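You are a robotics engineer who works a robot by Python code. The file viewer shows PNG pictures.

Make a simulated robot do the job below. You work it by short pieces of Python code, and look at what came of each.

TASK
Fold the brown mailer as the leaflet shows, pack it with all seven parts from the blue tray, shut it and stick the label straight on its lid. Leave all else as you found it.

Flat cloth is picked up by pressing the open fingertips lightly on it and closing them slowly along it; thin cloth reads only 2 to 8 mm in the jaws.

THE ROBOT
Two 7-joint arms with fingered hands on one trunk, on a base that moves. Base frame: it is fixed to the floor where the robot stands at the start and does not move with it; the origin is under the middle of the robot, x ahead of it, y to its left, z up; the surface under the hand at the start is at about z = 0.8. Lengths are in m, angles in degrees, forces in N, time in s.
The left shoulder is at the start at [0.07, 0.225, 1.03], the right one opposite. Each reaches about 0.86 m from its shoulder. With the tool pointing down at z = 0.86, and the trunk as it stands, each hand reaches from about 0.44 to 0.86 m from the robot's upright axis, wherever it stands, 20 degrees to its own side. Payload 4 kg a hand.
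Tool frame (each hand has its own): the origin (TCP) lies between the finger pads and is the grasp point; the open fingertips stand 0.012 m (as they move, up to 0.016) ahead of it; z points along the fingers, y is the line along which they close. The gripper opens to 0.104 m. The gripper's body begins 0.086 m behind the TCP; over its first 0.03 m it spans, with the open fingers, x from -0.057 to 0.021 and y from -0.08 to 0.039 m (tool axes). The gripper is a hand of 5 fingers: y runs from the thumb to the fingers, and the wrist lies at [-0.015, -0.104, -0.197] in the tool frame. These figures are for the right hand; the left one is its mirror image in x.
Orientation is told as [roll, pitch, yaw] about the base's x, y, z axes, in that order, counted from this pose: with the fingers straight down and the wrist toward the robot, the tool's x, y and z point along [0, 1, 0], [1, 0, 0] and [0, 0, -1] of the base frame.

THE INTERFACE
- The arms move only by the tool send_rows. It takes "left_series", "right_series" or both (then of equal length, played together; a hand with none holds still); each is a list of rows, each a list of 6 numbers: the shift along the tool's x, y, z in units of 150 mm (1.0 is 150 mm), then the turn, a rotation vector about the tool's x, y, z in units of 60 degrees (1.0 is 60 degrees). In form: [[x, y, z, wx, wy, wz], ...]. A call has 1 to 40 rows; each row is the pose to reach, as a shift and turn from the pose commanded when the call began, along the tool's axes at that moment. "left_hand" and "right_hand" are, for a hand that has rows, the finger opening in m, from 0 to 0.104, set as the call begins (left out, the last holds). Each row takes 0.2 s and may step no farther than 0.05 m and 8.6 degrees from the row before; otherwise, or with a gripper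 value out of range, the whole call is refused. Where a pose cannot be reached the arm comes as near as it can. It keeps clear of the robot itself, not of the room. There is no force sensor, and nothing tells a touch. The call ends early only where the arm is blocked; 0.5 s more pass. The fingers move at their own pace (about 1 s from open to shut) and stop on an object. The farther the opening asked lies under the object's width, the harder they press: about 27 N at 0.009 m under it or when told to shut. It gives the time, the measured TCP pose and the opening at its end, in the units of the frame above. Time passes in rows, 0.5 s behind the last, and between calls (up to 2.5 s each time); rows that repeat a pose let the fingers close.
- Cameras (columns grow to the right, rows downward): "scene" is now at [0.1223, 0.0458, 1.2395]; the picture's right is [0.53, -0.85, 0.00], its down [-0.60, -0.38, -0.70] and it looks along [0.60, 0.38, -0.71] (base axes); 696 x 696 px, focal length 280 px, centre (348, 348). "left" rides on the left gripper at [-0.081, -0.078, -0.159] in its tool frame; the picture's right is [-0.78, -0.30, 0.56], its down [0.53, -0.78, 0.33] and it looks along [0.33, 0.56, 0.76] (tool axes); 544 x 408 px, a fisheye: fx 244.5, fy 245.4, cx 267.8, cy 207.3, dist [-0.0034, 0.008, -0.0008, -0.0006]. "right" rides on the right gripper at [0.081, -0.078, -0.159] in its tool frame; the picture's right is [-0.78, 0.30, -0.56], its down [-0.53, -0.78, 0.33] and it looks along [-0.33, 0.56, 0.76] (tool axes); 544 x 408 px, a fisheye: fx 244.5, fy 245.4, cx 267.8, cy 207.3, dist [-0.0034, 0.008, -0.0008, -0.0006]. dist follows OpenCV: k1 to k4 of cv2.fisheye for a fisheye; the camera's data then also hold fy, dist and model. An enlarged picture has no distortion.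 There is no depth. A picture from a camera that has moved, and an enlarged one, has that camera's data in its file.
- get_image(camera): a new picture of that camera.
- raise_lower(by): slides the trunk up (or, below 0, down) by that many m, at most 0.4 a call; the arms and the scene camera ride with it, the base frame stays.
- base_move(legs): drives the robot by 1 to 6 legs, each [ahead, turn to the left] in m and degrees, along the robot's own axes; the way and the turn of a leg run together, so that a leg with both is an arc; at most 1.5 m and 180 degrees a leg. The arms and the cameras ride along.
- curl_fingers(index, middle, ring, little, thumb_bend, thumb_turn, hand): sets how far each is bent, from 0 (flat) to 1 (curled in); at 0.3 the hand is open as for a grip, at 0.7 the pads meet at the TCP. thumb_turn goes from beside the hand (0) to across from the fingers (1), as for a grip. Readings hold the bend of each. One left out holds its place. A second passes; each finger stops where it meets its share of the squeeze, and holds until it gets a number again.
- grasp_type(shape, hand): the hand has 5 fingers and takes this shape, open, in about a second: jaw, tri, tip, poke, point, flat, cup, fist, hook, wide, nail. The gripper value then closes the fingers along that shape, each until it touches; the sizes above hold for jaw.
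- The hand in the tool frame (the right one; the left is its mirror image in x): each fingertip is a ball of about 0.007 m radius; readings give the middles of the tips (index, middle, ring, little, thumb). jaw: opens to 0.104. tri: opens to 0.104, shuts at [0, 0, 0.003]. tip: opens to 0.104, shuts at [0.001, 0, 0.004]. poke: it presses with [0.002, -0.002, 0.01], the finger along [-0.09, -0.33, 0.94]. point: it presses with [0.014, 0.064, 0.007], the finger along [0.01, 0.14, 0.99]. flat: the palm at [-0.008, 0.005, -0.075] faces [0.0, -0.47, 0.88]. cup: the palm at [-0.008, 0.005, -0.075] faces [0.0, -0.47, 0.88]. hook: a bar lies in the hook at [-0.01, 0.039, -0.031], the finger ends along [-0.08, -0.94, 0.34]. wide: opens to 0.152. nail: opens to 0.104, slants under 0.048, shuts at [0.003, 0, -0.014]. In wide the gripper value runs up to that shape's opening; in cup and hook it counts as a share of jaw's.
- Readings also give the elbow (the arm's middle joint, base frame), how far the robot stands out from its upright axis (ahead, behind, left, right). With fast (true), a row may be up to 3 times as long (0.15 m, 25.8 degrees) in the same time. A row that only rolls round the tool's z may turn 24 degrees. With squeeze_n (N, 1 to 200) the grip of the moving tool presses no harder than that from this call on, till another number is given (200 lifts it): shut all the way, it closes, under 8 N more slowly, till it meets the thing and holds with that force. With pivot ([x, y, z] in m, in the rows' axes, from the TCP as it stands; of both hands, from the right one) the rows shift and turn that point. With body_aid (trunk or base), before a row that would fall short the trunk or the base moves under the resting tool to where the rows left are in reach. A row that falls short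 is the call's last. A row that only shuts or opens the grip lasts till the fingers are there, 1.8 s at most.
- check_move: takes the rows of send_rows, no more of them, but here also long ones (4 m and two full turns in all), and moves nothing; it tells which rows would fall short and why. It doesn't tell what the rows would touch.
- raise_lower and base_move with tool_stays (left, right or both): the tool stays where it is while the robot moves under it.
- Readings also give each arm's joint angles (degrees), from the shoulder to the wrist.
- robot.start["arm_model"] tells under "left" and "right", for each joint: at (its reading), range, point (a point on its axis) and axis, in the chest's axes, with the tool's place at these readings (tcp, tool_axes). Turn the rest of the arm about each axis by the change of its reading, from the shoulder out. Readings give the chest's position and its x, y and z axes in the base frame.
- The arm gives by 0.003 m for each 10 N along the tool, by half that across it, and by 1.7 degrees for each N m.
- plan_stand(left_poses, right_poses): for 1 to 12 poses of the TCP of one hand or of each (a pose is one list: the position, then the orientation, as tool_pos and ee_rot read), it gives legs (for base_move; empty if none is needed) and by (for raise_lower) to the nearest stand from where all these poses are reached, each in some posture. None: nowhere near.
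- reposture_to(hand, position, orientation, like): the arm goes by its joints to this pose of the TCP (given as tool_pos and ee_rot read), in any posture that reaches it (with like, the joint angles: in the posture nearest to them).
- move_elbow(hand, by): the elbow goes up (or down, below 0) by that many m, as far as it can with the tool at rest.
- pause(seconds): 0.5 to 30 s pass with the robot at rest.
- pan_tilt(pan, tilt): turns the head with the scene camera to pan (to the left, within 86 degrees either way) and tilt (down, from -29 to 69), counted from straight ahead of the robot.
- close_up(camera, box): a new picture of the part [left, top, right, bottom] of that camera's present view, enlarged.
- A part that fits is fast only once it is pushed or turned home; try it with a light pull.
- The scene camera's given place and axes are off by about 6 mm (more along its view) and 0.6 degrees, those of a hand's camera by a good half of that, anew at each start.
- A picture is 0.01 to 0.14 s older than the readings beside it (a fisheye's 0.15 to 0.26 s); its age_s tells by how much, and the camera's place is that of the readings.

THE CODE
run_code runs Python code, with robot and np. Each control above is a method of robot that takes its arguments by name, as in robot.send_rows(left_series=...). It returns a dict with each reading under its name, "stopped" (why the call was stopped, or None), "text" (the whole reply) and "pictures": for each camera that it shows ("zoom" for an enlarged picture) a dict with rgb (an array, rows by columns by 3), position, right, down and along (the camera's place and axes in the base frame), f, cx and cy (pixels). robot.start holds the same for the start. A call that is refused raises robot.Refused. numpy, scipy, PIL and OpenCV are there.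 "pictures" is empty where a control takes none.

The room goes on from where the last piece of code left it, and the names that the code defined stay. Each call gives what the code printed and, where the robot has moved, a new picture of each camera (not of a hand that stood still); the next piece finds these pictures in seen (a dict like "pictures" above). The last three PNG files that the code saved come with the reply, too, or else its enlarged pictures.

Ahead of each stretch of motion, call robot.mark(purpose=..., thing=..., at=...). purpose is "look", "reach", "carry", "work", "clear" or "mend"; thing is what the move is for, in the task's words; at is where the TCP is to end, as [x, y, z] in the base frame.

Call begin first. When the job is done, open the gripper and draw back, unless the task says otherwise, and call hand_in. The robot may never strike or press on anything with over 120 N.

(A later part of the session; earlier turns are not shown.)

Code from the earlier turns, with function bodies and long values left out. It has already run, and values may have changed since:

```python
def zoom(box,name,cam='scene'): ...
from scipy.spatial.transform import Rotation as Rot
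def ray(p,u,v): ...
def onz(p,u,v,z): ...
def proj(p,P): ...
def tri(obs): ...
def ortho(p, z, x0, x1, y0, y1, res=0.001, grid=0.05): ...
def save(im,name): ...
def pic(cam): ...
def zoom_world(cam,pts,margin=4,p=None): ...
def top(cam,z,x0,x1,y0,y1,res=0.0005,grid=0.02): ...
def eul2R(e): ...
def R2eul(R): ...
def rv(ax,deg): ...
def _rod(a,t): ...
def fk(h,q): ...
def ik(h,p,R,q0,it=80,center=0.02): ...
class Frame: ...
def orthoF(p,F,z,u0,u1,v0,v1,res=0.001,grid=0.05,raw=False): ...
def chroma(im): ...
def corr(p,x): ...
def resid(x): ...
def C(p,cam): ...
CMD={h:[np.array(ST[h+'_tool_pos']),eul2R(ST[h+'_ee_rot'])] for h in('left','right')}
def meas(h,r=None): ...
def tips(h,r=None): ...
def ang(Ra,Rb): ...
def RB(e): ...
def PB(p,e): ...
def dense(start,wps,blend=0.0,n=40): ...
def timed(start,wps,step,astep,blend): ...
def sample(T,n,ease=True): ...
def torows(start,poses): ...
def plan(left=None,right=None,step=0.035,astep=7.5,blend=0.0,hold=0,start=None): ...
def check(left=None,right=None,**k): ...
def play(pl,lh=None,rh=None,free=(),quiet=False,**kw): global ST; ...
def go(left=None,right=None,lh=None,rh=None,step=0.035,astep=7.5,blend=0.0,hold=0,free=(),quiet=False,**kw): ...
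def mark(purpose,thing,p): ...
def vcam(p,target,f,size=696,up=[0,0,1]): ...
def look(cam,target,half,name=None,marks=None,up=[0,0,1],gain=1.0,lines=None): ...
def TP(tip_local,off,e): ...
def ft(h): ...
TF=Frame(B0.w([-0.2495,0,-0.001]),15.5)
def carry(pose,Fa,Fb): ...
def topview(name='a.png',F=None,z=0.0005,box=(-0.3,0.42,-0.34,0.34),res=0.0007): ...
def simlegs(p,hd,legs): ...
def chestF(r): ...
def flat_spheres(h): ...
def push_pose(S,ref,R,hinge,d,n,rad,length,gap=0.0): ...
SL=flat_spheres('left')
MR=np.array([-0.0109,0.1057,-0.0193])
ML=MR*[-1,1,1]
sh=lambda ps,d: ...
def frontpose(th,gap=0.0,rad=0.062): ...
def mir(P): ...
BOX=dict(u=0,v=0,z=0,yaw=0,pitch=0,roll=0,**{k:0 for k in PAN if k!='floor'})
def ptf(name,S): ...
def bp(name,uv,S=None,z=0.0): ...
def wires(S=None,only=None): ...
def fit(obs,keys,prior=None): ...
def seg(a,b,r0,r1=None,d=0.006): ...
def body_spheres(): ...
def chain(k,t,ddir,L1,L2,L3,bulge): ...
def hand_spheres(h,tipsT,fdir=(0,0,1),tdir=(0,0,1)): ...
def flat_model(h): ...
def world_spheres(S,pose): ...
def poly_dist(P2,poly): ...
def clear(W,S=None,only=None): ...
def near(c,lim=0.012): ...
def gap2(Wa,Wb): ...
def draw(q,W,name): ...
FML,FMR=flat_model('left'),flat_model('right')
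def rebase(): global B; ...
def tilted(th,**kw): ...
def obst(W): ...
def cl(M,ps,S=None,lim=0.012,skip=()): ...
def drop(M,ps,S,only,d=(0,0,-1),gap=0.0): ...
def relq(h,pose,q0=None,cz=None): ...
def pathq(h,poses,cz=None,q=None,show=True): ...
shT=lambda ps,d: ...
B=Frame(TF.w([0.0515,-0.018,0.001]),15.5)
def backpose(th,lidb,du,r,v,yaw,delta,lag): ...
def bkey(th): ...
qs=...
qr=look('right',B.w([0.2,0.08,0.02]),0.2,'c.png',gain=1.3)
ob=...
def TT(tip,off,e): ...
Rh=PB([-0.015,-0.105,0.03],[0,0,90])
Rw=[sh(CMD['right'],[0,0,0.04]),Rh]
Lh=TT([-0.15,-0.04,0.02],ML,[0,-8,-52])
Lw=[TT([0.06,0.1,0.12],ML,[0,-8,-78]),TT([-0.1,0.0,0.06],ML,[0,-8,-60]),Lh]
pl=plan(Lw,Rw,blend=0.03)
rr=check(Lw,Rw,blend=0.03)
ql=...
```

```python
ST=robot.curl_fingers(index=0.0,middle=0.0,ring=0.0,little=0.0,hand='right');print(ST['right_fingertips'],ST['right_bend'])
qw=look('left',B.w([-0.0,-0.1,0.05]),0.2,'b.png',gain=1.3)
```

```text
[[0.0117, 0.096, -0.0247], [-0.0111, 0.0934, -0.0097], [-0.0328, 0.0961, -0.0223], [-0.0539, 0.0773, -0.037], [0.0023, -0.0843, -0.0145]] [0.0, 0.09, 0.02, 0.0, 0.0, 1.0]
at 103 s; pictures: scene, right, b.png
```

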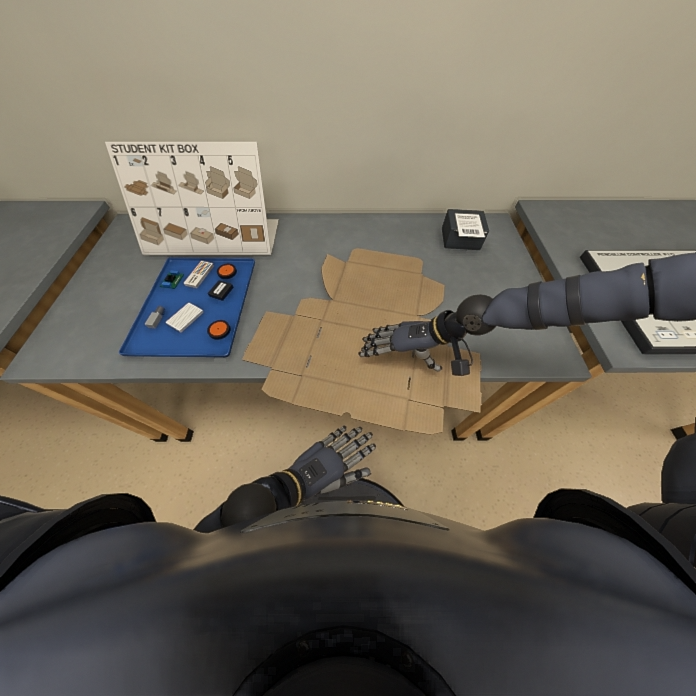

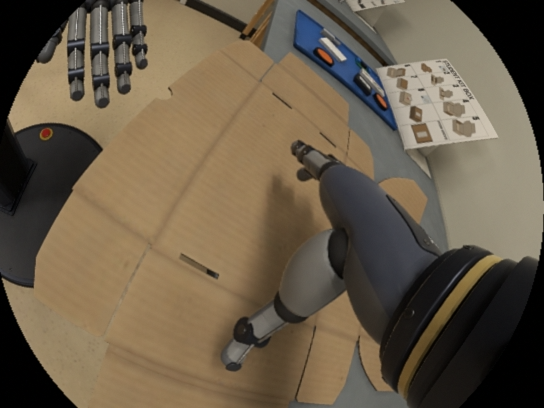

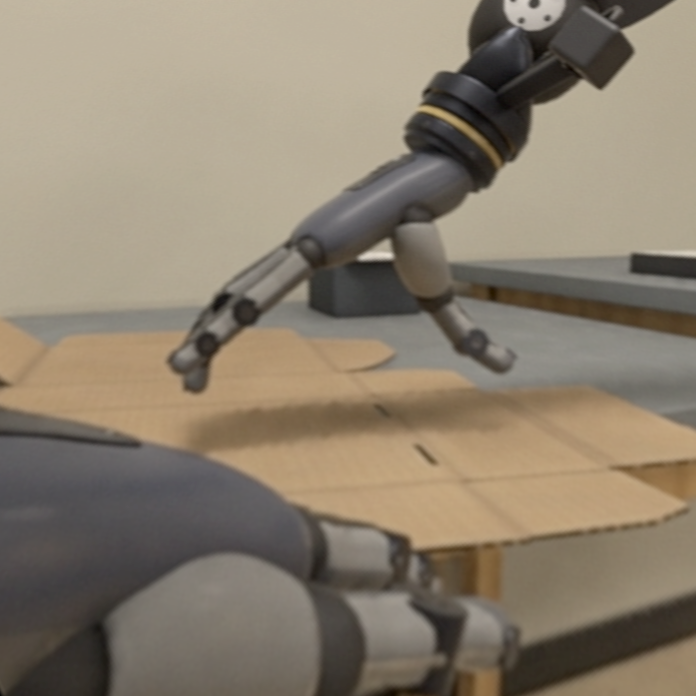

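```python
Rpin=PB([0.02,-0.105,-0.0115],[0,2.5,88])
mark('reach','brown mailer: floor',Rpin[0])
r=go(None,[sh(Rpin,[0,0,0.025]),Rpin],step=0.015,blend=0.01);print(ST['right_fingertips']);print(B.l(tips('right')))
B2=Frame(TF.w([0.056,-0.02,0.001]),15.5+1.0)
Rw=[carry(CMD['right'],B,B2)]
rr=check(None,Rw)
if 'every row is in reach' in rr['text']:
    mark('work','brown mailer: turn it square',Rw[0][0])
    r=go(None,Rw,step=0.01,astep=2.5);print(ST['right_fingertips'])
    zs=topview('a.png',F=TF,z=0.001,box=(-0.14,0.5,-0.4,0.36),res=0.0008)
```

```text
right at [ 0.0203 -0.1059 -0.0085] err mm [ 0.3 -0.9  3. ] deg 0.5 gap 0.166 q [  83   44 -123   97  104  -22  -36] chest 1.220
[[0.0128, 0.0962, -0.0247], [-0.0115, 0.1063, -0.0202], [-0.0333, 0.0982, -0.0235], [-0.0542, 0.0779, -0.0381], [0.0023, -0.0843, -0.0145]]
[[ 0.0106 -0.0086  0.0128]
 [ 0.0352  0.0006  0.008 ]
 [ 0.0567 -0.0081  0.0116]
 [ 0.077  -0.0285  0.0269]
 [ 0.0153 -0.1896  0.0089]]
3 rows; every row is in reach
right fingertips at the last pose, as now bent (base frame): [[0.343, 0.244, 0.809], [0.361, 0.26, 0.804], [0.386, 0.257, 0.807], [0.411, 0.242, 0.822], [0.398, 0.072, 0.807]]
right at [ 0.0423 -0.088  -0.0073] err mm [1.4 1.  4.2] deg 1.2 gap 0.166 q [  76   40 -110   86  117  -37  -64] chest 1.219
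[[0.0128, 0.0962, -0.0247], [-0.0121, 0.1044, -0.018], [-0.0333, 0.0982, -0.0235], [-0.0542, 0.0779, -0.0381], [0.0036, -0.0835, -0.0149]]
at 107 s; pictures: scene, right, a.png
```

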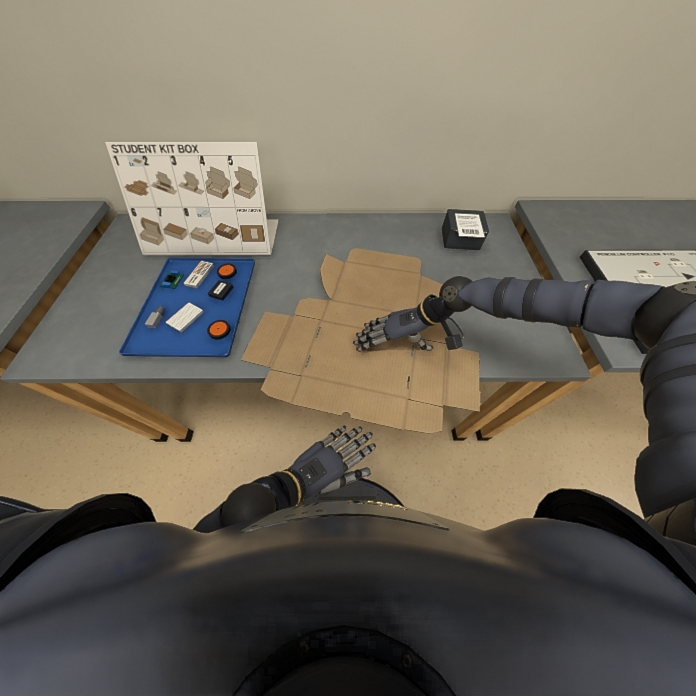

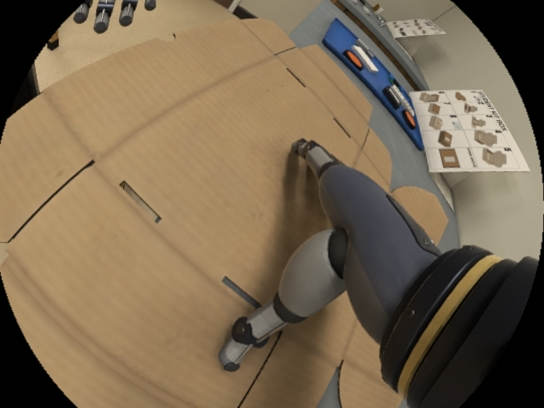

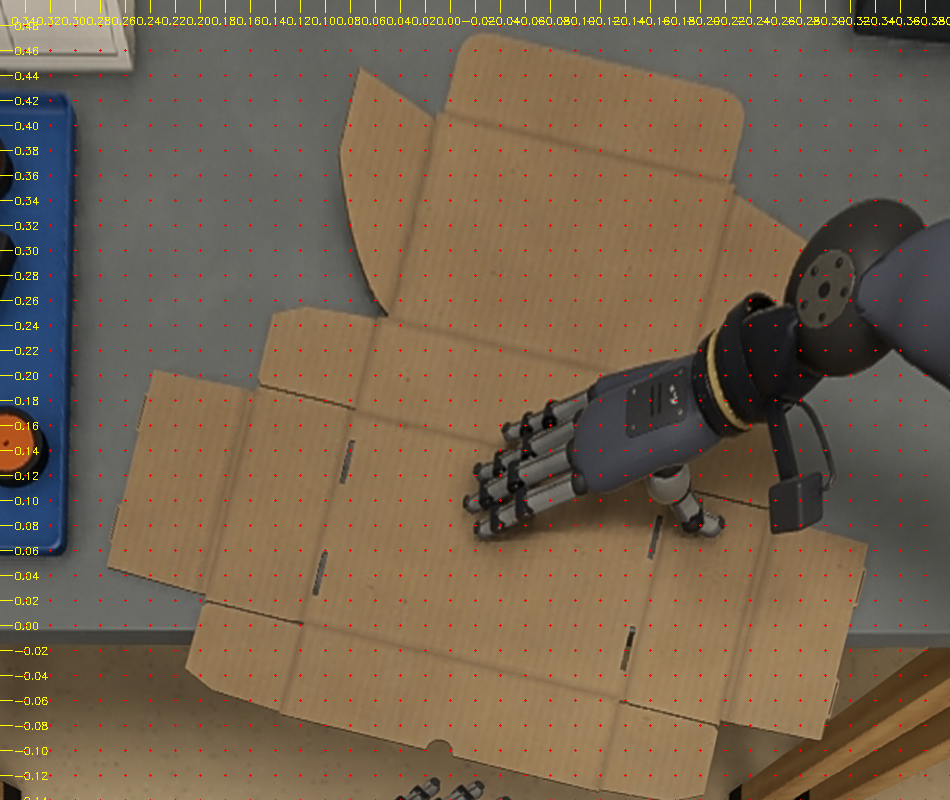

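```python
B=Frame(TF.w([0.0565,-0.0295,0.001]),15.5-13.7);BOX.update(u=0,v=0,yaw=0,front=0,back=1,lid=-1,duL=38)
PINT=[[0.0128,0.0962,-0.0247],[-0.0112,0.1057,-0.0193],[-0.0333,0.0982,-0.0235],[-0.0542,0.0779,-0.0381],[0.0023,-0.0843,-0.0145]]
def pin_model(h):
    S=np.vstack([flat_spheres('right')[:-19],seg([0.004,-0.035,-0.095],[0.003,-0.052,-0.05],0.017,0.012),seg([0.003,-0.052,-0.05],[0.0023,-0.087,-0.012],0.009,0.007),body_spheres()])
    if h=='left': S[:,0]*=-1
    return S
PMR,PML=pin_model('right'),pin_model('left')
def frontL(th,gap=0.0,v=-0.035):
    t=np.radians(th);R=RB([0,np.interp(th,[0,60,130],[-10,-4,10]),np.interp(th,[0,130],[-40,-34])]);rad=np.interp(th,[0,40,125],[0.068,0.064,0.052])
    return push_pose(SL,ML,R,[-0.0865,v,-0.0008],np.array([-np.cos(t),0,np.sin(t)]),np.array([-np.sin(t),0,-np.cos(t)]),rad,0.078,gap)
p0=frontL(0,0.008);print(B.l(tips('left'))[1],B.l(p0[0]+p0[1]@ML))
Lw=[sh(p0,[-0.045,0.005,0.004]),p0]
arc=[frontL(t) for t in list(range(0,121,6))+[122]]
pl=plan(Lw,None,blend=0.008,step=0.025);print([cl(FML,p,lim=0.005) for p in pl['left']])
WRp=world_spheres(PMR,meas('right'));print(gap2(WRp,world_spheres(FML,arc[-1])),near(clear(WRp,dict(BOX,front=125),['front','feR']),0.05))
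rr=check(Lw+arc,None,step=0.02)
if 'every row is in reach' in rr['text']:
    mark('reach','brown mailer: front wall',p0[0])
    r=go(Lw,[sh(CMD['right'],[0,0,-0.003])],blend=0.008,step=0.025)
    mark('work','brown mailer: front wall',arc[-1][0])
    r=go(arc,None,step=0.013);ft('left');ft('right')
    BOX['front']=122
    qs=look('scene',B.w([0.0,0,0.02]),0.33,'a.png',gain=1.2,lines=wires())
    qr=look('right',B.w([-0.06,0.0,0.03]),0.18,'c.png',gain=1.2,lines=wires())
```

```text
[-0.1978 -0.0586  0.0204] [-0.1545 -0.035  -0.0356]
[{}, {}, {}, {}, {}, {}, {}]
0.06713434679306288 {'table': 1}
16 rows; every row is in reach
left fingertips at the last pose, as now bent (base frame): [[0.243, 0.188, 0.858], [0.262, 0.202, 0.852], [0.267, 0.225, 0.857], [0.259, 0.255, 0.87], [0.197, 0.182, 0.886]]
left at [-0.2389  0.0223 -0.0727] err mm [-0.2  0.9  0.3] deg 0.1 gap 0.0961 q [-20  34 -42 123  12 -38  -5] chest 1.219
right at [ 0.0444 -0.0861 -0.0096] err mm [1.2 1.3 4.9] deg 0.7 gap 0.1661 q [  76   40 -110   85  116  -37  -64] chest 1.219
left at [-0.1687  0.0177  0.0501] err mm [-2.   1.1  1.8] deg 0.5 gap 0.0961 q [  4  13 -42 132  14 -96   2] chest 1.219
left tips [-0.011, 0.0968, -0.0251] [0.0109, 0.1053, -0.019] [-0.0413, 0.0566, -0.0468] | local [[-0.0934, -0.0482, 0.0608], [-0.1408, -0.0521, 0.0882]]
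right tips [0.0115, 0.096, -0.0244] [-0.0097, 0.1061, -0.0186] [0.0023, -0.085, -0.0161] | local [[0.0129, 0.0072, 0.0137], [0.0602, -0.1679, 0.0099]]
at 113 s; pictures: scene, left, a.png, c.png
```

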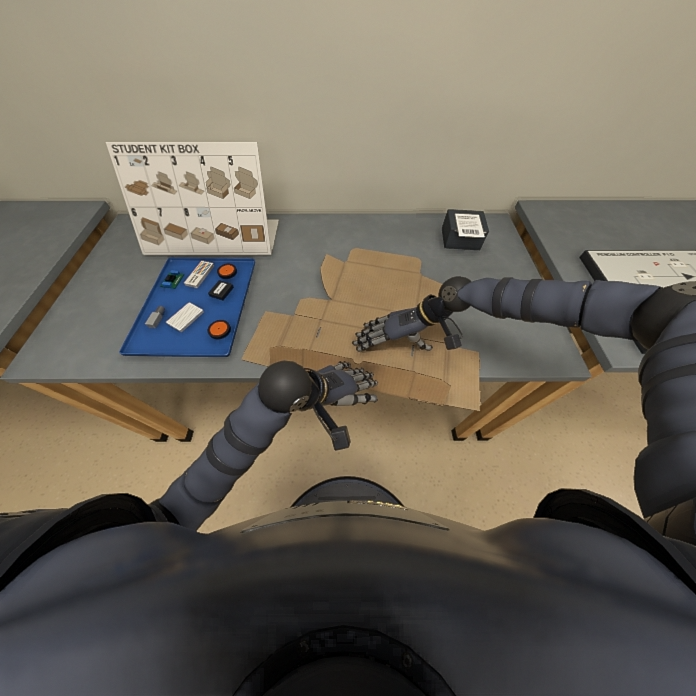

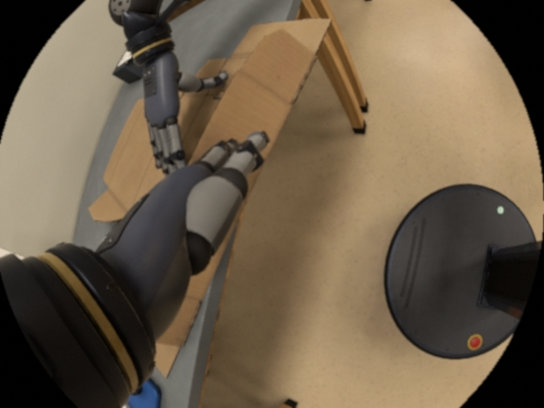

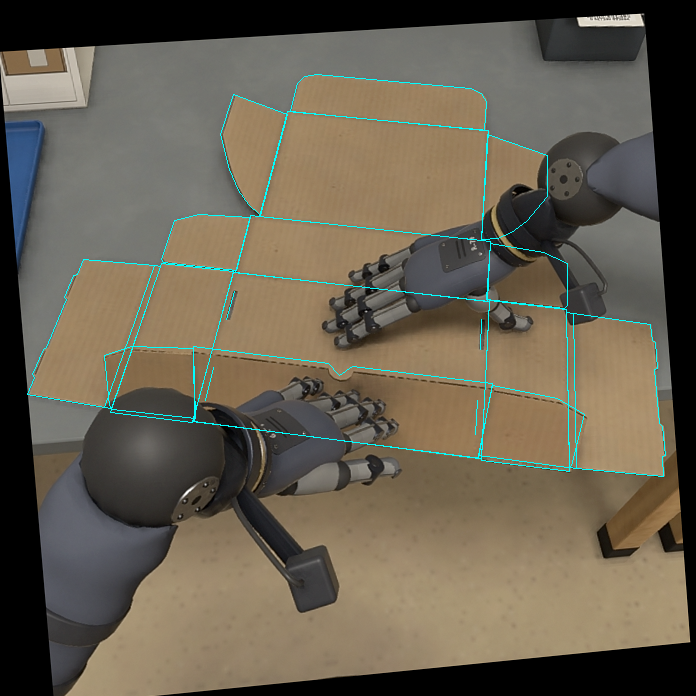

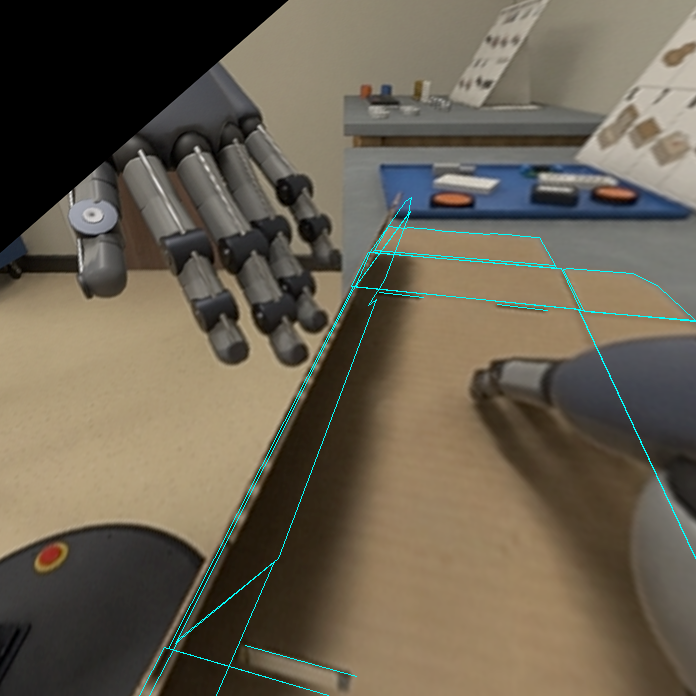

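```python
arc=[frontL(t) for t in(128,134)]
mark('work','brown mailer: front wall',arc[-1][0])
r=go(arc,None,step=0.008)
qr1=look('right',B.w([-0.06,0.0,0.03]),0.18,'a.png',gain=1.2)
qs1=look('scene',B.w([-0.05,0,0.03]),0.25,None)
Lw=[sh(frontL(110),[-0.003,0,0.005]),sh(frontL(85),[-0.02,0.01,0.015]),sh(frontL(75),[-0.03,0.04,0.035])]
rr=check(Lw,None,step=0.02)
if 'every row is in reach' not in rr['text']: Lw=Lw[:1]+[sh(frontL(70),[-0.015,0,0.0])]
mark('clear','brown mailer: front wall',Lw[-1][0])
r=go(Lw,None,step=0.02,free=('left',))
BOX['front']=90
qs=look('scene',B.w([-0.05,0,0.03]),0.25,'b.png',gain=1.2,lines=wires())
qr=look('right',B.w([-0.06,0.0,0.03]),0.18,'c.png',gain=1.2,lines=wires())
```

```text
left at [-0.1581  0.0171  0.0482] err mm [-2.8  1.1  2.8] deg 0.5 gap 0.0961 q [  8  13 -43 129  16 -97   4] chest 1.218
8 rows; left hand would fall short: row 6, 7, 8 (row 6: joint 4 at its end (1 is at the shoulder); short by 0.012 m and 1.0 degrees; the last pose is in reach with the trunk moved by 0.05 m; with body_aid the robot looks for a place from which the rows are in reach)
left fingertips at the last pose, as now bent (base frame): [[0.161, 0.227, 0.891], [0.182, 0.24, 0.885], [0.19, 0.262, 0.895], [0.181, 0.294, 0.903], [0.112, 0.225, 0.912]]
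left at [-0.2316  0.0212  0.0265] err mm [-0.7  2.1  0.8] deg 0.1 gap 0.0961 q [-12  28 -44 140   9 -72   4] chest 1.219
at 116 s; pictures: scene, left, a.png, b.png, c.png
```

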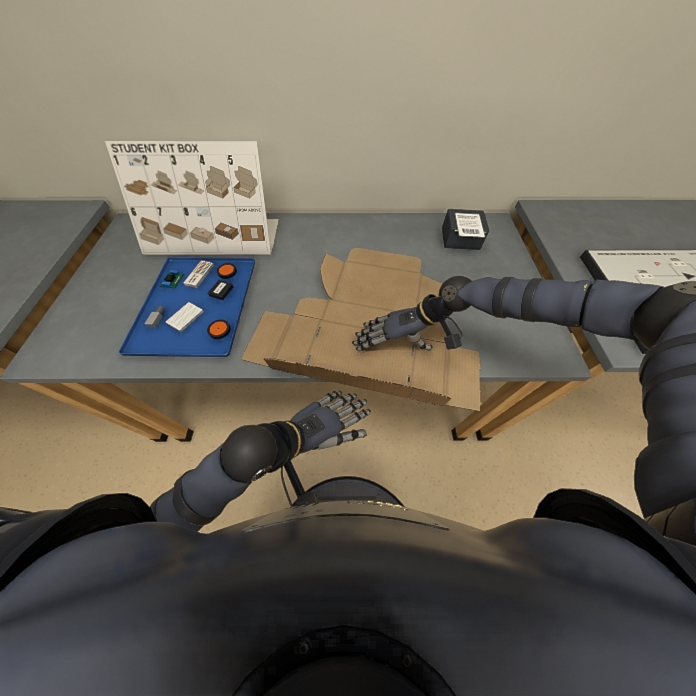

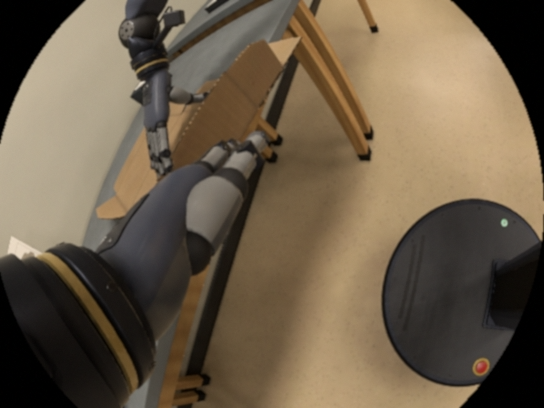

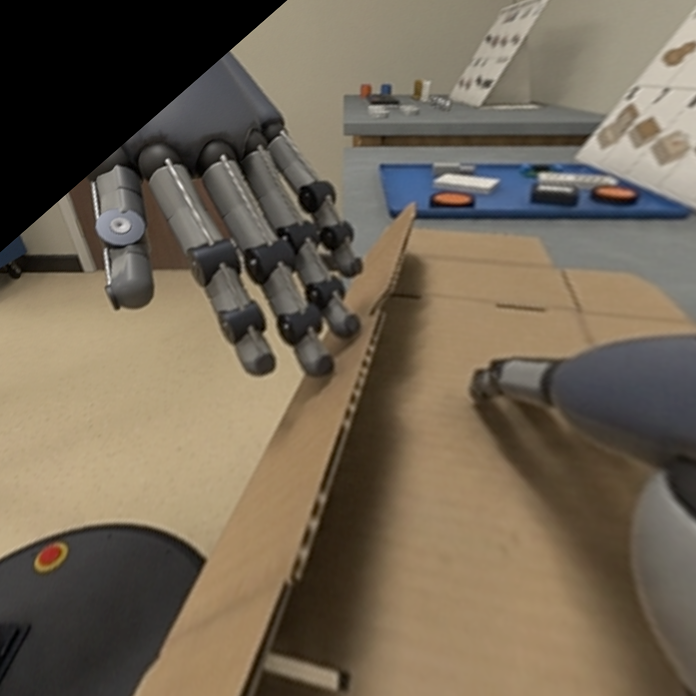

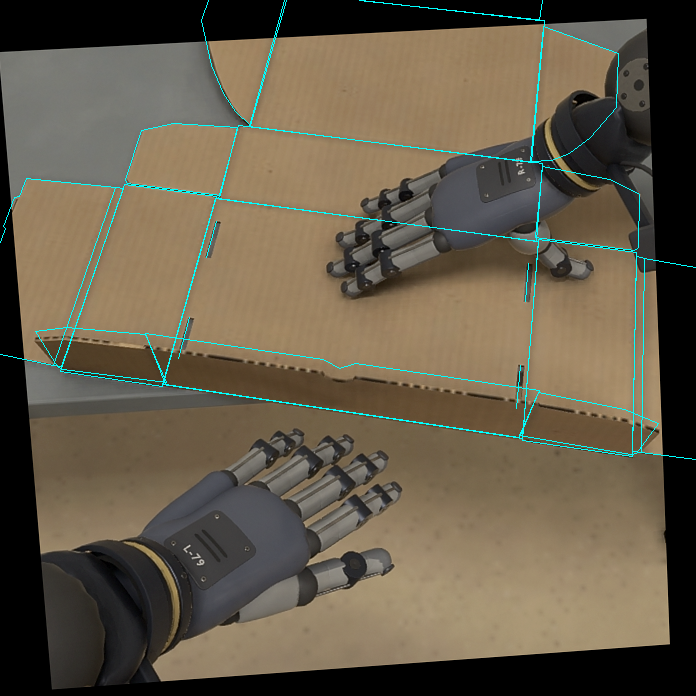

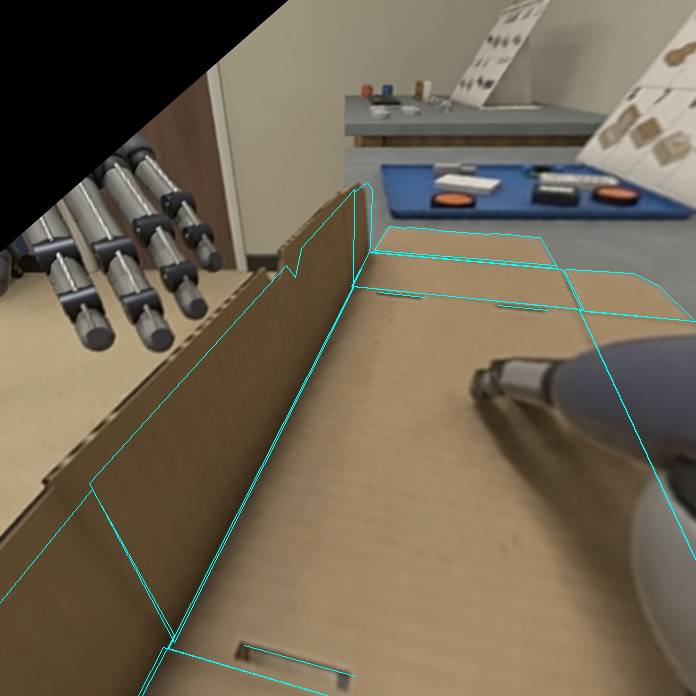

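```python
ob=[(qr,45,482,'front',(-0.1645,-0.131)),(qr,279,252,'front',(-0.1645,0.0105)),(qs,34,339,'feL',(-0.146,0.212)),(qs,658,431,'feR',(-0.146,-0.212)),(qs,326,375,'front',(-0.1645,0.0105)),(qs,355,378,'front',(-0.1645,-0.0105)),
(qs,218,222,'floor',(0.0635,0.1267)),(qs,210,257,'floor',(0.028,0.1267)),(qs,521,365,'floor',(-0.028,-0.1267)),(qs,191,318,'floor',(-0.028,0.1267)),(qs,26,178,'inL',(0.081,0.294))]
fit(ob,['u','v','yaw','front']);rebase()
S16=tilted(16,front=BOX['front']-9,back=-5,lid=0)
print('top edge',B.l(bp('front',(-0.1645,-0.04))),B.l(bp('front',(-0.1645,-0.04),S16)))
print('heights',B.l(bp('duR',[(0.166,-0.121),(0.238,-0.191)],S16)),B.l(bp('beR',[(0.146,-0.212),(0.09,-0.212)],S16)),B.l(bp('inR',[(0.081,-0.294)],S16)))
for u in(0.2,0.215,0.23):
  for yaw in(80,88):
    for tl in(-14,-19):
        ins=TP([u,-0.095,0.012],MR,[0,tl,yaw]);pre=sh(ins,[-0.12*np.cos(np.radians(yaw)),-0.12,0.003]);b=relq('right',ins,[50,20,-30,40,85,-65,-85]);a=relq('right',pre,b[0])
        print(u,yaw,tl,'q4 %d %d err %.3f'%(a[0][3],b[0][3],b[1]),cl(FMR,pre,S16,0.01),cl(FMR,ins,S16,0.012))
```

```text
{'u': 0.001, 'v': -0.0012, 'yaw': 0.1, 'front': 82.4} res mm [0.6 1.7 2.4 1.8 2.3 0.2 0.5 1.3 0.8 0.6 1.5]
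top edge [[-0.0961 -0.04    0.0766]] [[-0.1261 -0.0443  0.0555]]
heights [[ 0.1602 -0.1223  0.0457]
 [ 0.2316 -0.1924  0.0543]] [[ 0.1413 -0.2131  0.0361]
 [ 0.0863 -0.2129  0.0259]] [[ 0.0782 -0.2947  0.0184]]
0.2 80 -14 q4 48 51 err 0.000 {'table': 8} {'back': 6, 'beR': -14, 'duR': -3, 'table': 5}
0.2 80 -19 q4 42 46 err 0.000 {'table': 8} {'back': 11, 'beR': -15, 'duR': 4, 'table': 5}
0.2 88 -14 q4 9 33 err 0.000 {'table': 8} {'back': 11, 'beR': -13, 'duR': -6, 'table': 5}
0.2 88 -19 q4 2 23 err 0.000 {'table': 8} {'beR': -6, 'duR': 3, 'table': 5}
0.215 80 -14 q4 42 45 err 0.000 {'table': 8} {'back': 9, 'beR': -11, 'duR': -5, 'table': 5}
0.215 80 -19 q4 34 38 err 0.000 {'table': 8} {'beR': -6, 'duR': 3, 'table': 5}
0.215 88 -14 q4 2 20 err 0.000 {'table': 8} {'beR': 1, 'duR': -7, 'table': 5}
0.215 88 -19 q4 19 19 err 0.014 {'table': 8} {'beR': 4, 'duR': 2, 'table': 5}
0.23 80 -14 q4 33 36 err 0.000 {'table': 8} {'beR': 4, 'duR': -6, 'table': 5}
0.23 80 -19 q4 22 28 err 0.000 {'table': 8} {'beR': 6, 'duR': 2, 'table': 5}
0.23 88 -14 q4 4 4 err 0.013 {'table': 8} {'duR': -8, 'table': 5}
0.23 88 -19 q4 19 19 err 0.032 {'table': 8} {'duR': 1, 'table': 5}
at 116 s; pictures: none, as the robot has not moved
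```

```python
S20=tilted(20,front=BOX['front']-9,back=-5,lid=0)
Ls0=drop(FML,TP([-0.087,-0.04,0.12],ML,[0,-13,-28]),BOX,['front']);print(B.l(Ls0[0]+Ls0[1]@ML))
def seesaw(th):
    S=tilted(th,front=BOX['front']-9*min(1,th/10))
    d=B.l(bp('front',(-0.1645,-0.035),S))[0]-B.l(bp('front',(-0.1645,-0.035)))[0]
    return sh(Ls0,d+[0,0,-0.002])
Rin=TP([0.222,-0.097,0.012],MR,[0,-18,80]);Rpre=TP([0.205,-0.222,0.016],MR,[0,-14,78])
print(cl(FMR,Rin,S20,0.015),cl(FMR,Rpre,S20,0.015),cl(FMR,Rpre,BOX,0.02))
Lw=[TP([-0.14,-0.04,0.09],ML,[0,-13,-30]),sh(Ls0,[0,0,0.012]),sh(Ls0,[0,0,0.002])]
Rw=[sh(CMD['right'],[0,0,0.045]),sh(Rpre,[-0.03,0,0.045]),sh(Rpre,[0,0,0.03])]
pl=plan(Lw,Rw,blend=0.008)
print([cl(FML,p,lim=0.005) for p in pl['left']]);print([cl(PMR,p,lim=0.008) for p in pl['right']])
rr=check(Lw+[seesaw(t) for t in(5,10,15,20)],Rw+[Rpre,Rin],blend=0.008)
```

```text
[-0.087  -0.04    0.0832]
{'beR': 7, 'duR': 15, 'table': 5} {'table': 9} {'table': 9}
[{}, {}, {}, {}, {}, {}, {}, {}, {}, {}, {}, {'front': 2}]
[{'floor': 6, 'table': 7}, {}, {}, {}, {}, {}, {}, {}, {'table': 7}, {'table': 3}, {'table': -7}, {'table': -7}]
16 rows; left hand would fall short: row 4, 5, 6, 7, 8 (row 4: the arm would meet the robot's body; short by 0.005 m and 2.0 degrees; another posture of the arm reaches the last pose; with body_aid the robot looks for a place from which the rows are in reach)
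left fingertips at the last pose, as now bent (base frame): [[0.195, 0.173, 0.858], [0.215, 0.188, 0.854], [0.216, 0.212, 0.857], [0.204, 0.243, 0.865], [0.144, 0.165, 0.87]]
right fingertips at the last pose, as now bent (base frame): [[0.535, 0.141, 0.813], [0.557, 0.149, 0.811], [0.58, 0.137, 0.813], [0.597, 0.111, 0.82], [0.52, -0.028, 0.749]]
at 116 s; pictures: scene
```

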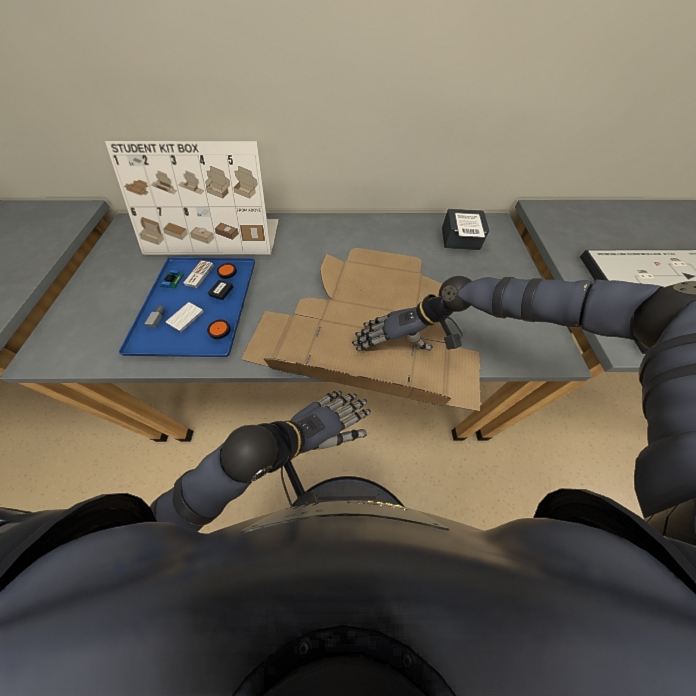

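```python
Lw=[TP([-0.128,-0.04,0.075],ML,[0,-15,-32]),TP([-0.112,-0.04,0.092],ML,[0,-16,-30]),sh(Ls0,[0,0,0.011]),sh(Ls0,[0,0,0.002])]
Rw=[sh(CMD['right'],[0,0,0.045]),sh(Rpre,[-0.03,0,0.06]),sh(Rpre,[0,0,0.055])]
pl=plan(Lw,Rw,blend=0.006)
print([cl(FML,p,lim=0.005) for p in pl['left']]);print([cl(PMR,p,lim=0.008) for p in pl['right']])
rr=check(Lw+[seesaw(t) for t in(5,10,15,20)],Rw+[Rpre,Rin],blend=0.006,step=0.02)
if 'every row is in reach' in rr['text']:
    mark('reach','brown mailer: lid and front wall',Rpre[0])
    r=play(pl,free=('left','right'))
    ST=robot.grasp_type(shape='flat',hand='right')
    mark('work','brown mailer: rock it on the table edge',seesaw(20)[0])
    r=go([seesaw(t) for t in(0,5,10,15,20)],[Rpre],step=0.008)
    qs=look('scene',B.w([0.1,0,0]),0.36,'a.png',gain=1.2,lines=wires(S20))
    qr=look('right',B.w([0.15,-0.15,0.03]),0.2,'b.png',gain=1.2,lines=wires(S20))
```

```text
[{}, {}, {}, {}, {}, {}, {}, {}, {}, {}, {}, {'front': 2}]
[{'floor': 6, 'table': 7}, {}, {}, {}, {}, {}, {}, {}, {}, {}, {}, {}]
28 rows; every row is in reach
left fingertips at the last pose, as now bent (base frame): [[0.195, 0.173, 0.858], [0.215, 0.188, 0.854], [0.216, 0.212, 0.857], [0.204, 0.243, 0.865], [0.144, 0.165, 0.87]]
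right fingertips at the last pose, as now bent (base frame): [[0.535, 0.141, 0.813], [0.557, 0.149, 0.811], [0.58, 0.137, 0.813], [0.597, 0.111, 0.82], [0.52, -0.028, 0.749]]
left at [-0.1791 -0.0003  0.0415] err mm [ 0.1  3.  -1.1] deg 0.2 gap 0.0961 q [-14  21 -43 137  -1 -63   7] chest 1.220
right at [ 0.1746 -0.3142  0.0268] err mm [0.6 1.3 0.1] deg 0.2 gap 0.1655 q [ 57  56 -78  54 141 -59 -96] chest 1.220
left at [-0.2131 -0.0085  0.0127] err mm [-0.2  0.1  0.2] deg 0.5 gap 0.0961 q [-22  23 -44 135  -7 -53   9] chest 1.220
right at [ 0.1745 -0.3159 -0.0279] err mm [ 0.5 -0.4  0.4] deg 0.1 gap 0.0961 q [  52   49  -75   41  142  -62 -104] chest 1.220
at 123 s; pictures: scene, right, left, a.png, b.png
```

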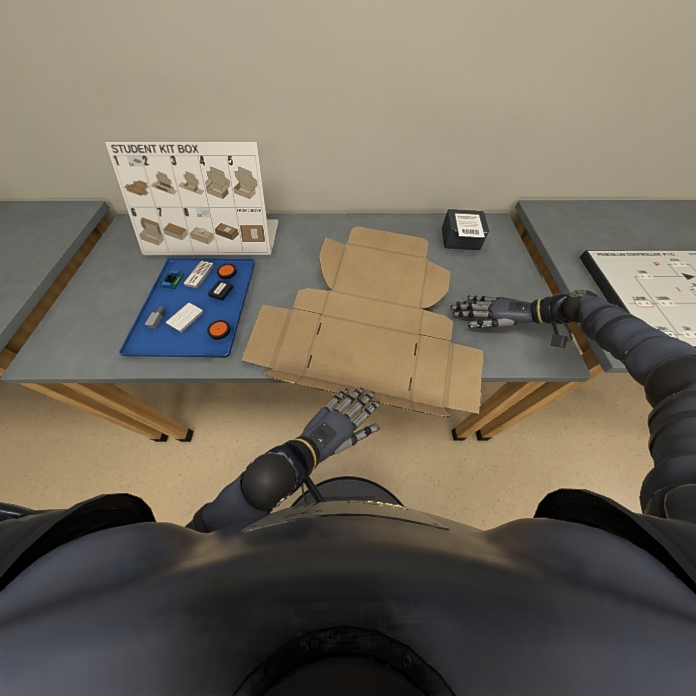

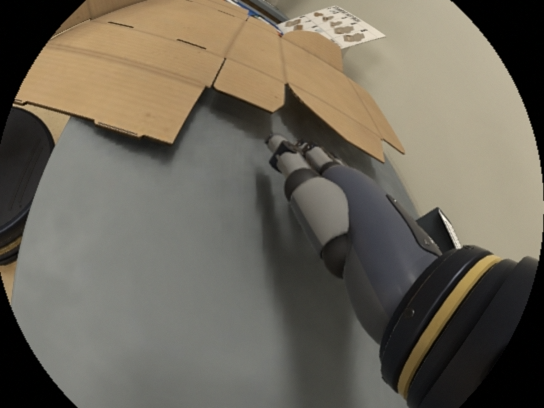

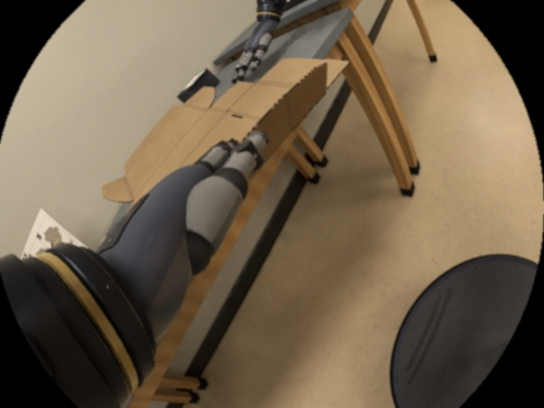

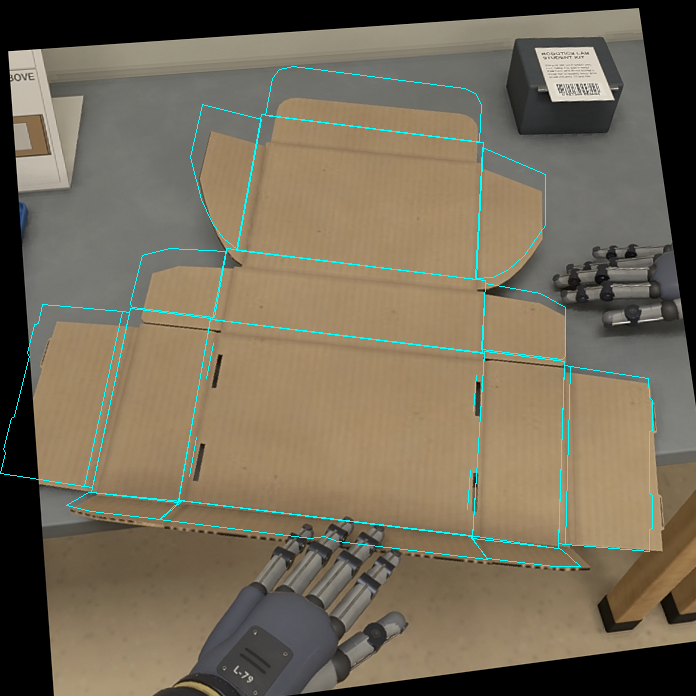

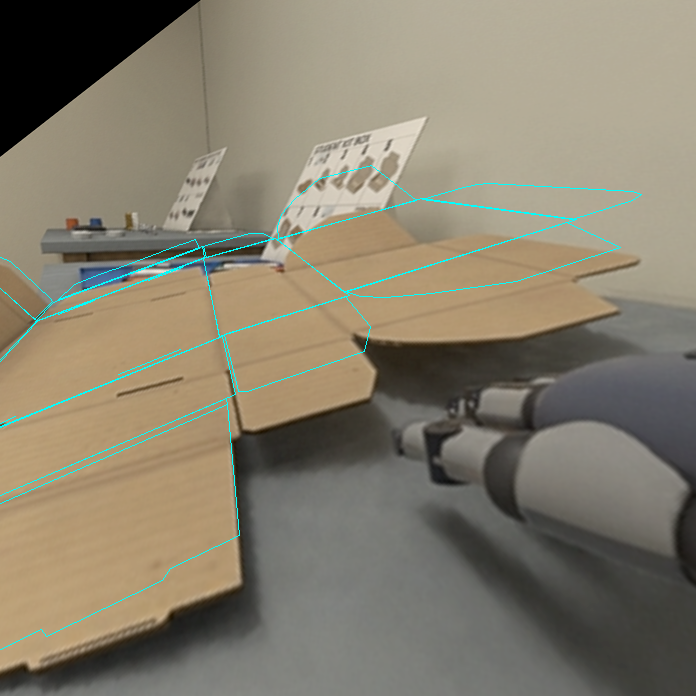

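```python
F0=BOX['front']
ob=[(qs,220,355,'floor',(0.0635,0.1267)),(qs,215,387,'floor',(0.028,0.1267)),(qs,196,480,'floor',(-0.0635,0.1267)),(qs,478,381,'floor',(0.0635,-0.1267)),(qs,475,511,'floor',(-0.0635,-0.1267)),
(qs,542,191,'duR',(0.303,-0.191)),(qs,485,163,'lid',(0.334,-0.1215)),(qs,649,384,'inR',(0.081,-0.294)),(qs,662,550,'inR',(-0.081,-0.294)),(qs,57,321,'inL',(0.081,0.294)),(qs,565,314,'beR',(0.146,-0.212)),(qs,590,569,'feR',(-0.146,-0.212)),(qs,68,510,'feL',(-0.146,0.212)),(qs,211,131,'duL',(0.303,0.191)),
(qr,619,313,'duR',(0.303,-0.191)),(qr,372,397,'beR',(0.146,-0.212)),(qr,242,584,'inR',(0.081,-0.294)),(qr,183,378,'floor',(0.0635,-0.1267)),(qr,118,395,'floor',(0.028,-0.1267)),(qr,352,334,'lid',(0.166,-0.122)),(qr,577,280,'lid',(0.334,-0.1215))]
BOX.update({k:S16[k] for k in('u','v','z','pitch','roll')})
fit(ob,['u','v','z','yaw','pitch','roll','front','back','lid','outR','outL'])
print(B.l(bp('duR',[(0.166,-0.121),(0.238,-0.191),(0.303,-0.191)])),B.l(bp('beR',[(0.146,-0.212)])),cl(FMR,Rin,lim=0.02))
```

```text
{'u': -0.0037, 'v': -0.0055, 'z': 0.0115, 'yaw': -0.1, 'pitch': -10.1, 'roll': 3.0, 'front': 63.3, 'back': 0.4, 'lid': -0.8, 'outR': 0.5, 'outL': -0.3} res mm [1.2 0.8 0.7 1.7 0.5 3.3 5.8 0.9 1.8 0.9 4.4 0.3 1.3 1.2 3.6 0.7 1.7 1.9 1.6 2.5 3.6]
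[[ 0.1605 -0.1267  0.0349]
 [ 0.232  -0.1967  0.0434]
 [ 0.2961 -0.1968  0.0543]] [[ 0.1415 -0.2176  0.0267]] {'back': 3, 'lid': 8, 'beR': -5, 'duR': -10, 'table': 5}
at 123 s; pictures: none, as the robot has not moved
```

```python
def tilt_more(S,th):
    Rw=B.R.T@rv(TF.R[:,1],-th)@B.R;o=B.l(TF.o);R,t=ptf('floor',S);e=Rot.from_matrix(Rw@R).as_euler('xyz',degrees=True);t=o+Rw@(t-o)
    return dict(S,u=t[0],v=t[1],z=t[2],roll=e[0],pitch=e[1],yaw=e[2])
S2=tilt_more(BOX,8);S2['front']-=2
d=B.l(bp('front',(-0.1645,-0.035),S2))[0]-B.l(bp('front',(-0.1645,-0.035)))[0];print(d)
mark('work','brown mailer: rock it on the table edge',sh(CMD['left'],d)[0])
r=go([sh(CMD['left'],d)],None,step=0.006)
qs=look('scene',B.w([0.1,0,0]),0.36,'a.png',gain=1.2,lines=wires(S2))
qr=look('right',B.w([0.15,-0.15,0.03]),0.2,'b.png',gain=1.2,lines=wires(S2))
print(cl(FMR,Rin,S2,lim=0.02))
```

```text
[-0.009  -0.0016 -0.0141]
left at [-0.2221 -0.0092 -0.0015] err mm [-0.2  0.9  0.1] deg 0.5 gap 0.0004 q [-24  24 -44 133  -9 -50  10] chest 1.220
{'beR': 9, 'duR': 16, 'table': 5}
at 124 s; pictures: scene, left, a.png, b.png
```

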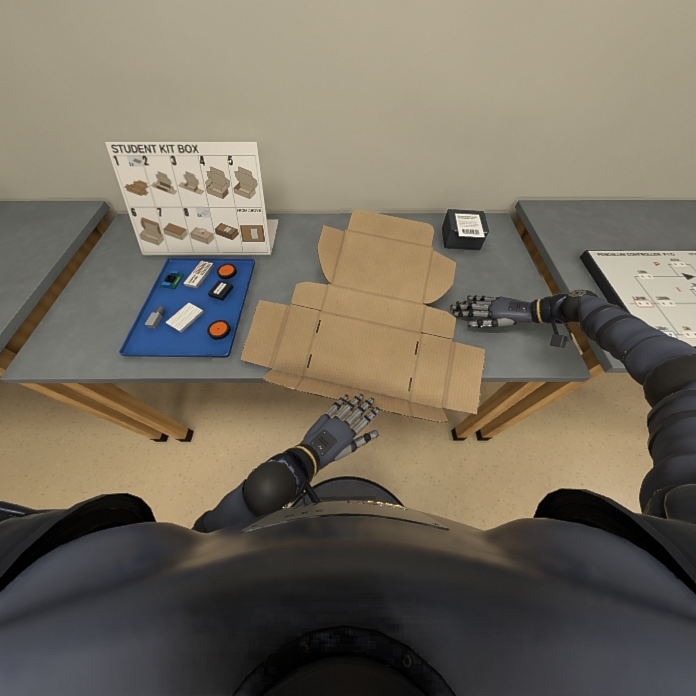

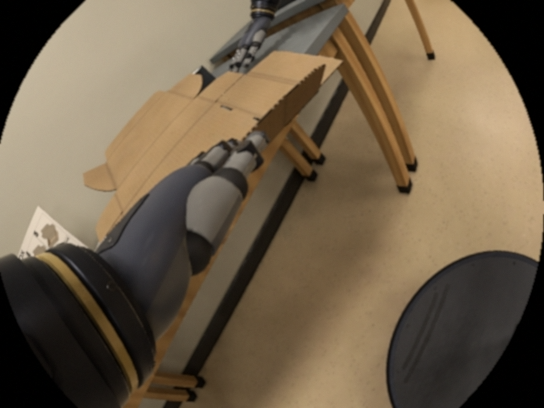

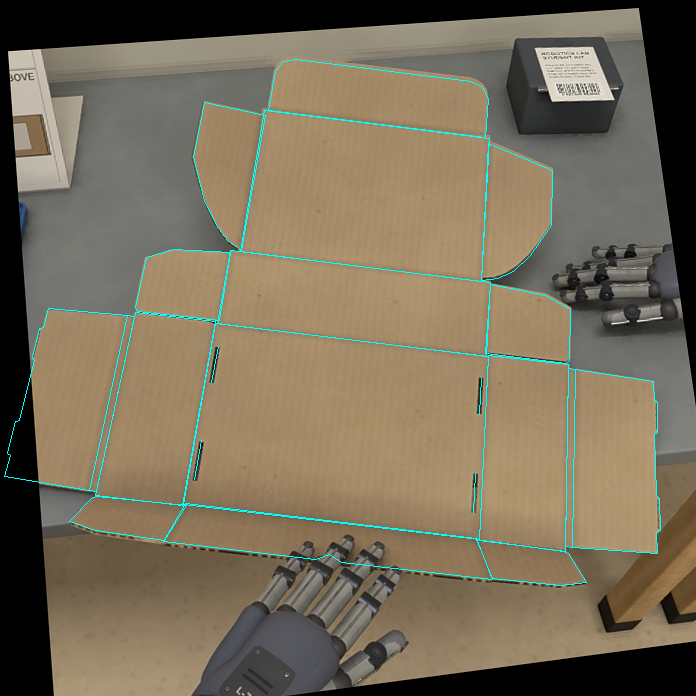

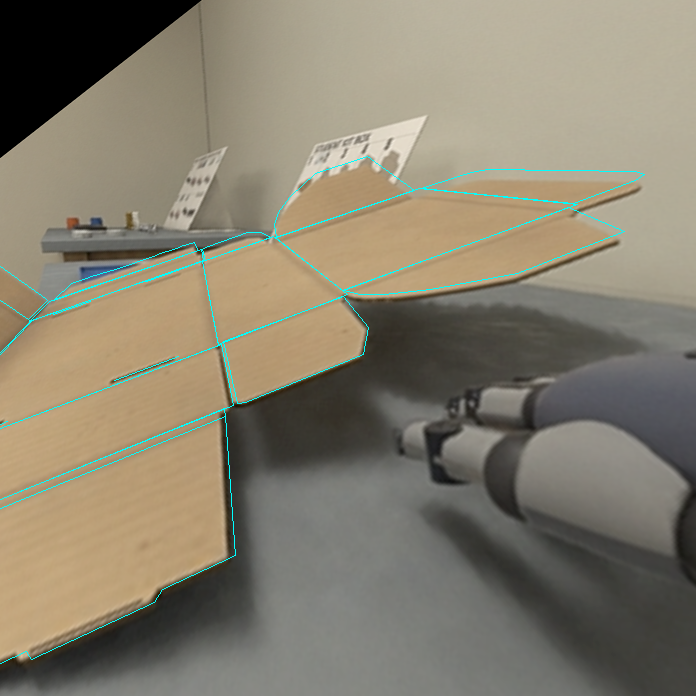

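```python
BOX.update(S2)
def glueR(S,r,v,yaw,delta,lag,gap=0.0,panel='back'):
    Rp,t=ptf(panel,S);R=B.R@Rp@rv([0,1,0],lag)@eul2R([0,-28+delta,yaw])
    ps=(B.w(Rp@np.array([r,v,-0.07])+t)-R@MR,R)
    return drop(FMR[:77],ps,S,['back','lid'],d=Rp[:,2],gap=gap)
for r_,yaw,dl_,lag in[(0.205,82,2,6),(0.205,82,4,10),(0.195,82,3,8),(0.195,86,3,8)]:
    ps=glueR(BOX,r_,-0.075,yaw,dl_,lag,0.001);q,er,mg,P=relq('right',ps);print(r_,yaw,B.l(ps[0]+ps[1]@MR),q.round(),round(er,3),cl(FMR,ps,lim=0.02))
Sf=dict(BOX,u=-0.003,v=-0.006,z=0,pitch=0,roll=0,yaw=0,front=82)
KEY=[(28,6,0.203,-0.075,82,2,8),(40,10,0.192,-0.075,90,-2,10),(55,10,0.175,-0.075,100,-6,12),(70,6,0.16,-0.075,110,-9,14),(90,2,0.148,-0.075,118,-11,16),(110,0,0.142,-0.075,122,-12,20),(130,-10,0.138,-0.075,124,-12,26)]
q=ST['right_joint angles']
Lpin=PB([-0.033,0.115,-0.014],[0,2.5,-88]);WL=world_spheres(PML,sh(Lpin,[0,0,0.006]))
for k in KEY:
    S=dict(Sf,back=k[0],lid=k[1]);ps=glueR(S,*k[2:]);q,er,mg,P=relq('right',ps,q)
    print(k[0],B.l(ps[0]+ps[1]@MR),q.round().astype(int),'%.3f'%er,cl(FMR,ps,S,0.012),'L:',near({kk:x for kk,x in clear(WL,S).items() if kk not in('floor','outL','table','spL','inL')},0.02))
print(relq('left',Lpin)[:3])
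```

```text
0.205 82 [ 0.1956 -0.0814  0.0598] [  33.   23.   -9.   45.   97.  -72. -108.] 0.0 {'back': -2, 'lid': 1, 'beR': -13, 'duR': -10, 'inR': 19}
0.205 82 [ 0.1967 -0.0811  0.0563] [  34.   25.  -13.   46.   97.  -71. -102.] 0.0 {'back': -5, 'lid': 1, 'beR': -15, 'duR': -11}
0.195 82 [ 0.1867 -0.0812  0.0548] [  31.   25.  -11.   49.   97.  -71. -104.] 0.0 {'back': -3, 'lid': 1, 'beR': -15, 'duR': -8}
0.195 86 [ 0.1865 -0.0812  0.0556] [  36.   24.  -13.   42.   98.  -75. -108.] 0.0 {'back': -3, 'lid': 1, 'beR': -14, 'duR': -10}
28 [ 0.1935 -0.081   0.0405] [  29   24   -9   51   95  -66 -113] 0.000 {'back': -5, 'lid': 0, 'beR': -15, 'duR': -8} L: {}
40 [ 0.1727 -0.081   0.0571] [  32   22   -4   47   93  -74 -127] 0.000 {'back': -4, 'lid': 0, 'beR': -9, 'duR': 1, 'table': 12} L: {}
55 [ 0.1445 -0.081   0.0645] [  34   24   -8   48   94  -79 -139] 0.000 {'back': 0, 'lid': 3, 'beR': -1, 'duR': 5} L: {}
70 [ 0.1202 -0.081   0.0641] [  34   27  -14   56   95  -78 -147] 0.000 {'back': 0, 'lid': 5, 'beR': 3, 'duR': 11} L: {}
90 [ 0.0956 -0.081   0.0607] [  27   33  -17   74   92  -71 -151] 0.000 {'back': 0, 'lid': 10, 'beR': 6} L: {'duL': 17}
110 [ 0.0764 -0.081   0.0557] [  20   39  -19   90   89  -58 -155] 0.000 {'back': 0, 'beR': 7} L: {'duL': -33}
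130 [ 0.0611 -0.081   0.0476] [  14   48  -27  101   88  -39 -160] 0.000 {'back': 0, 'beR': 8} L: {'back': 10, 'lid': -3, 'duL': -21}
(array([ 45.2912,  31.8035, -64.3936,  85.316 ,  83.727 , -67.3543, -62.4881]), np.float64(4.241254836879597e-16), np.float64(47.645708080592144))
at 124 s; pictures: none, as the robot has not moved
```

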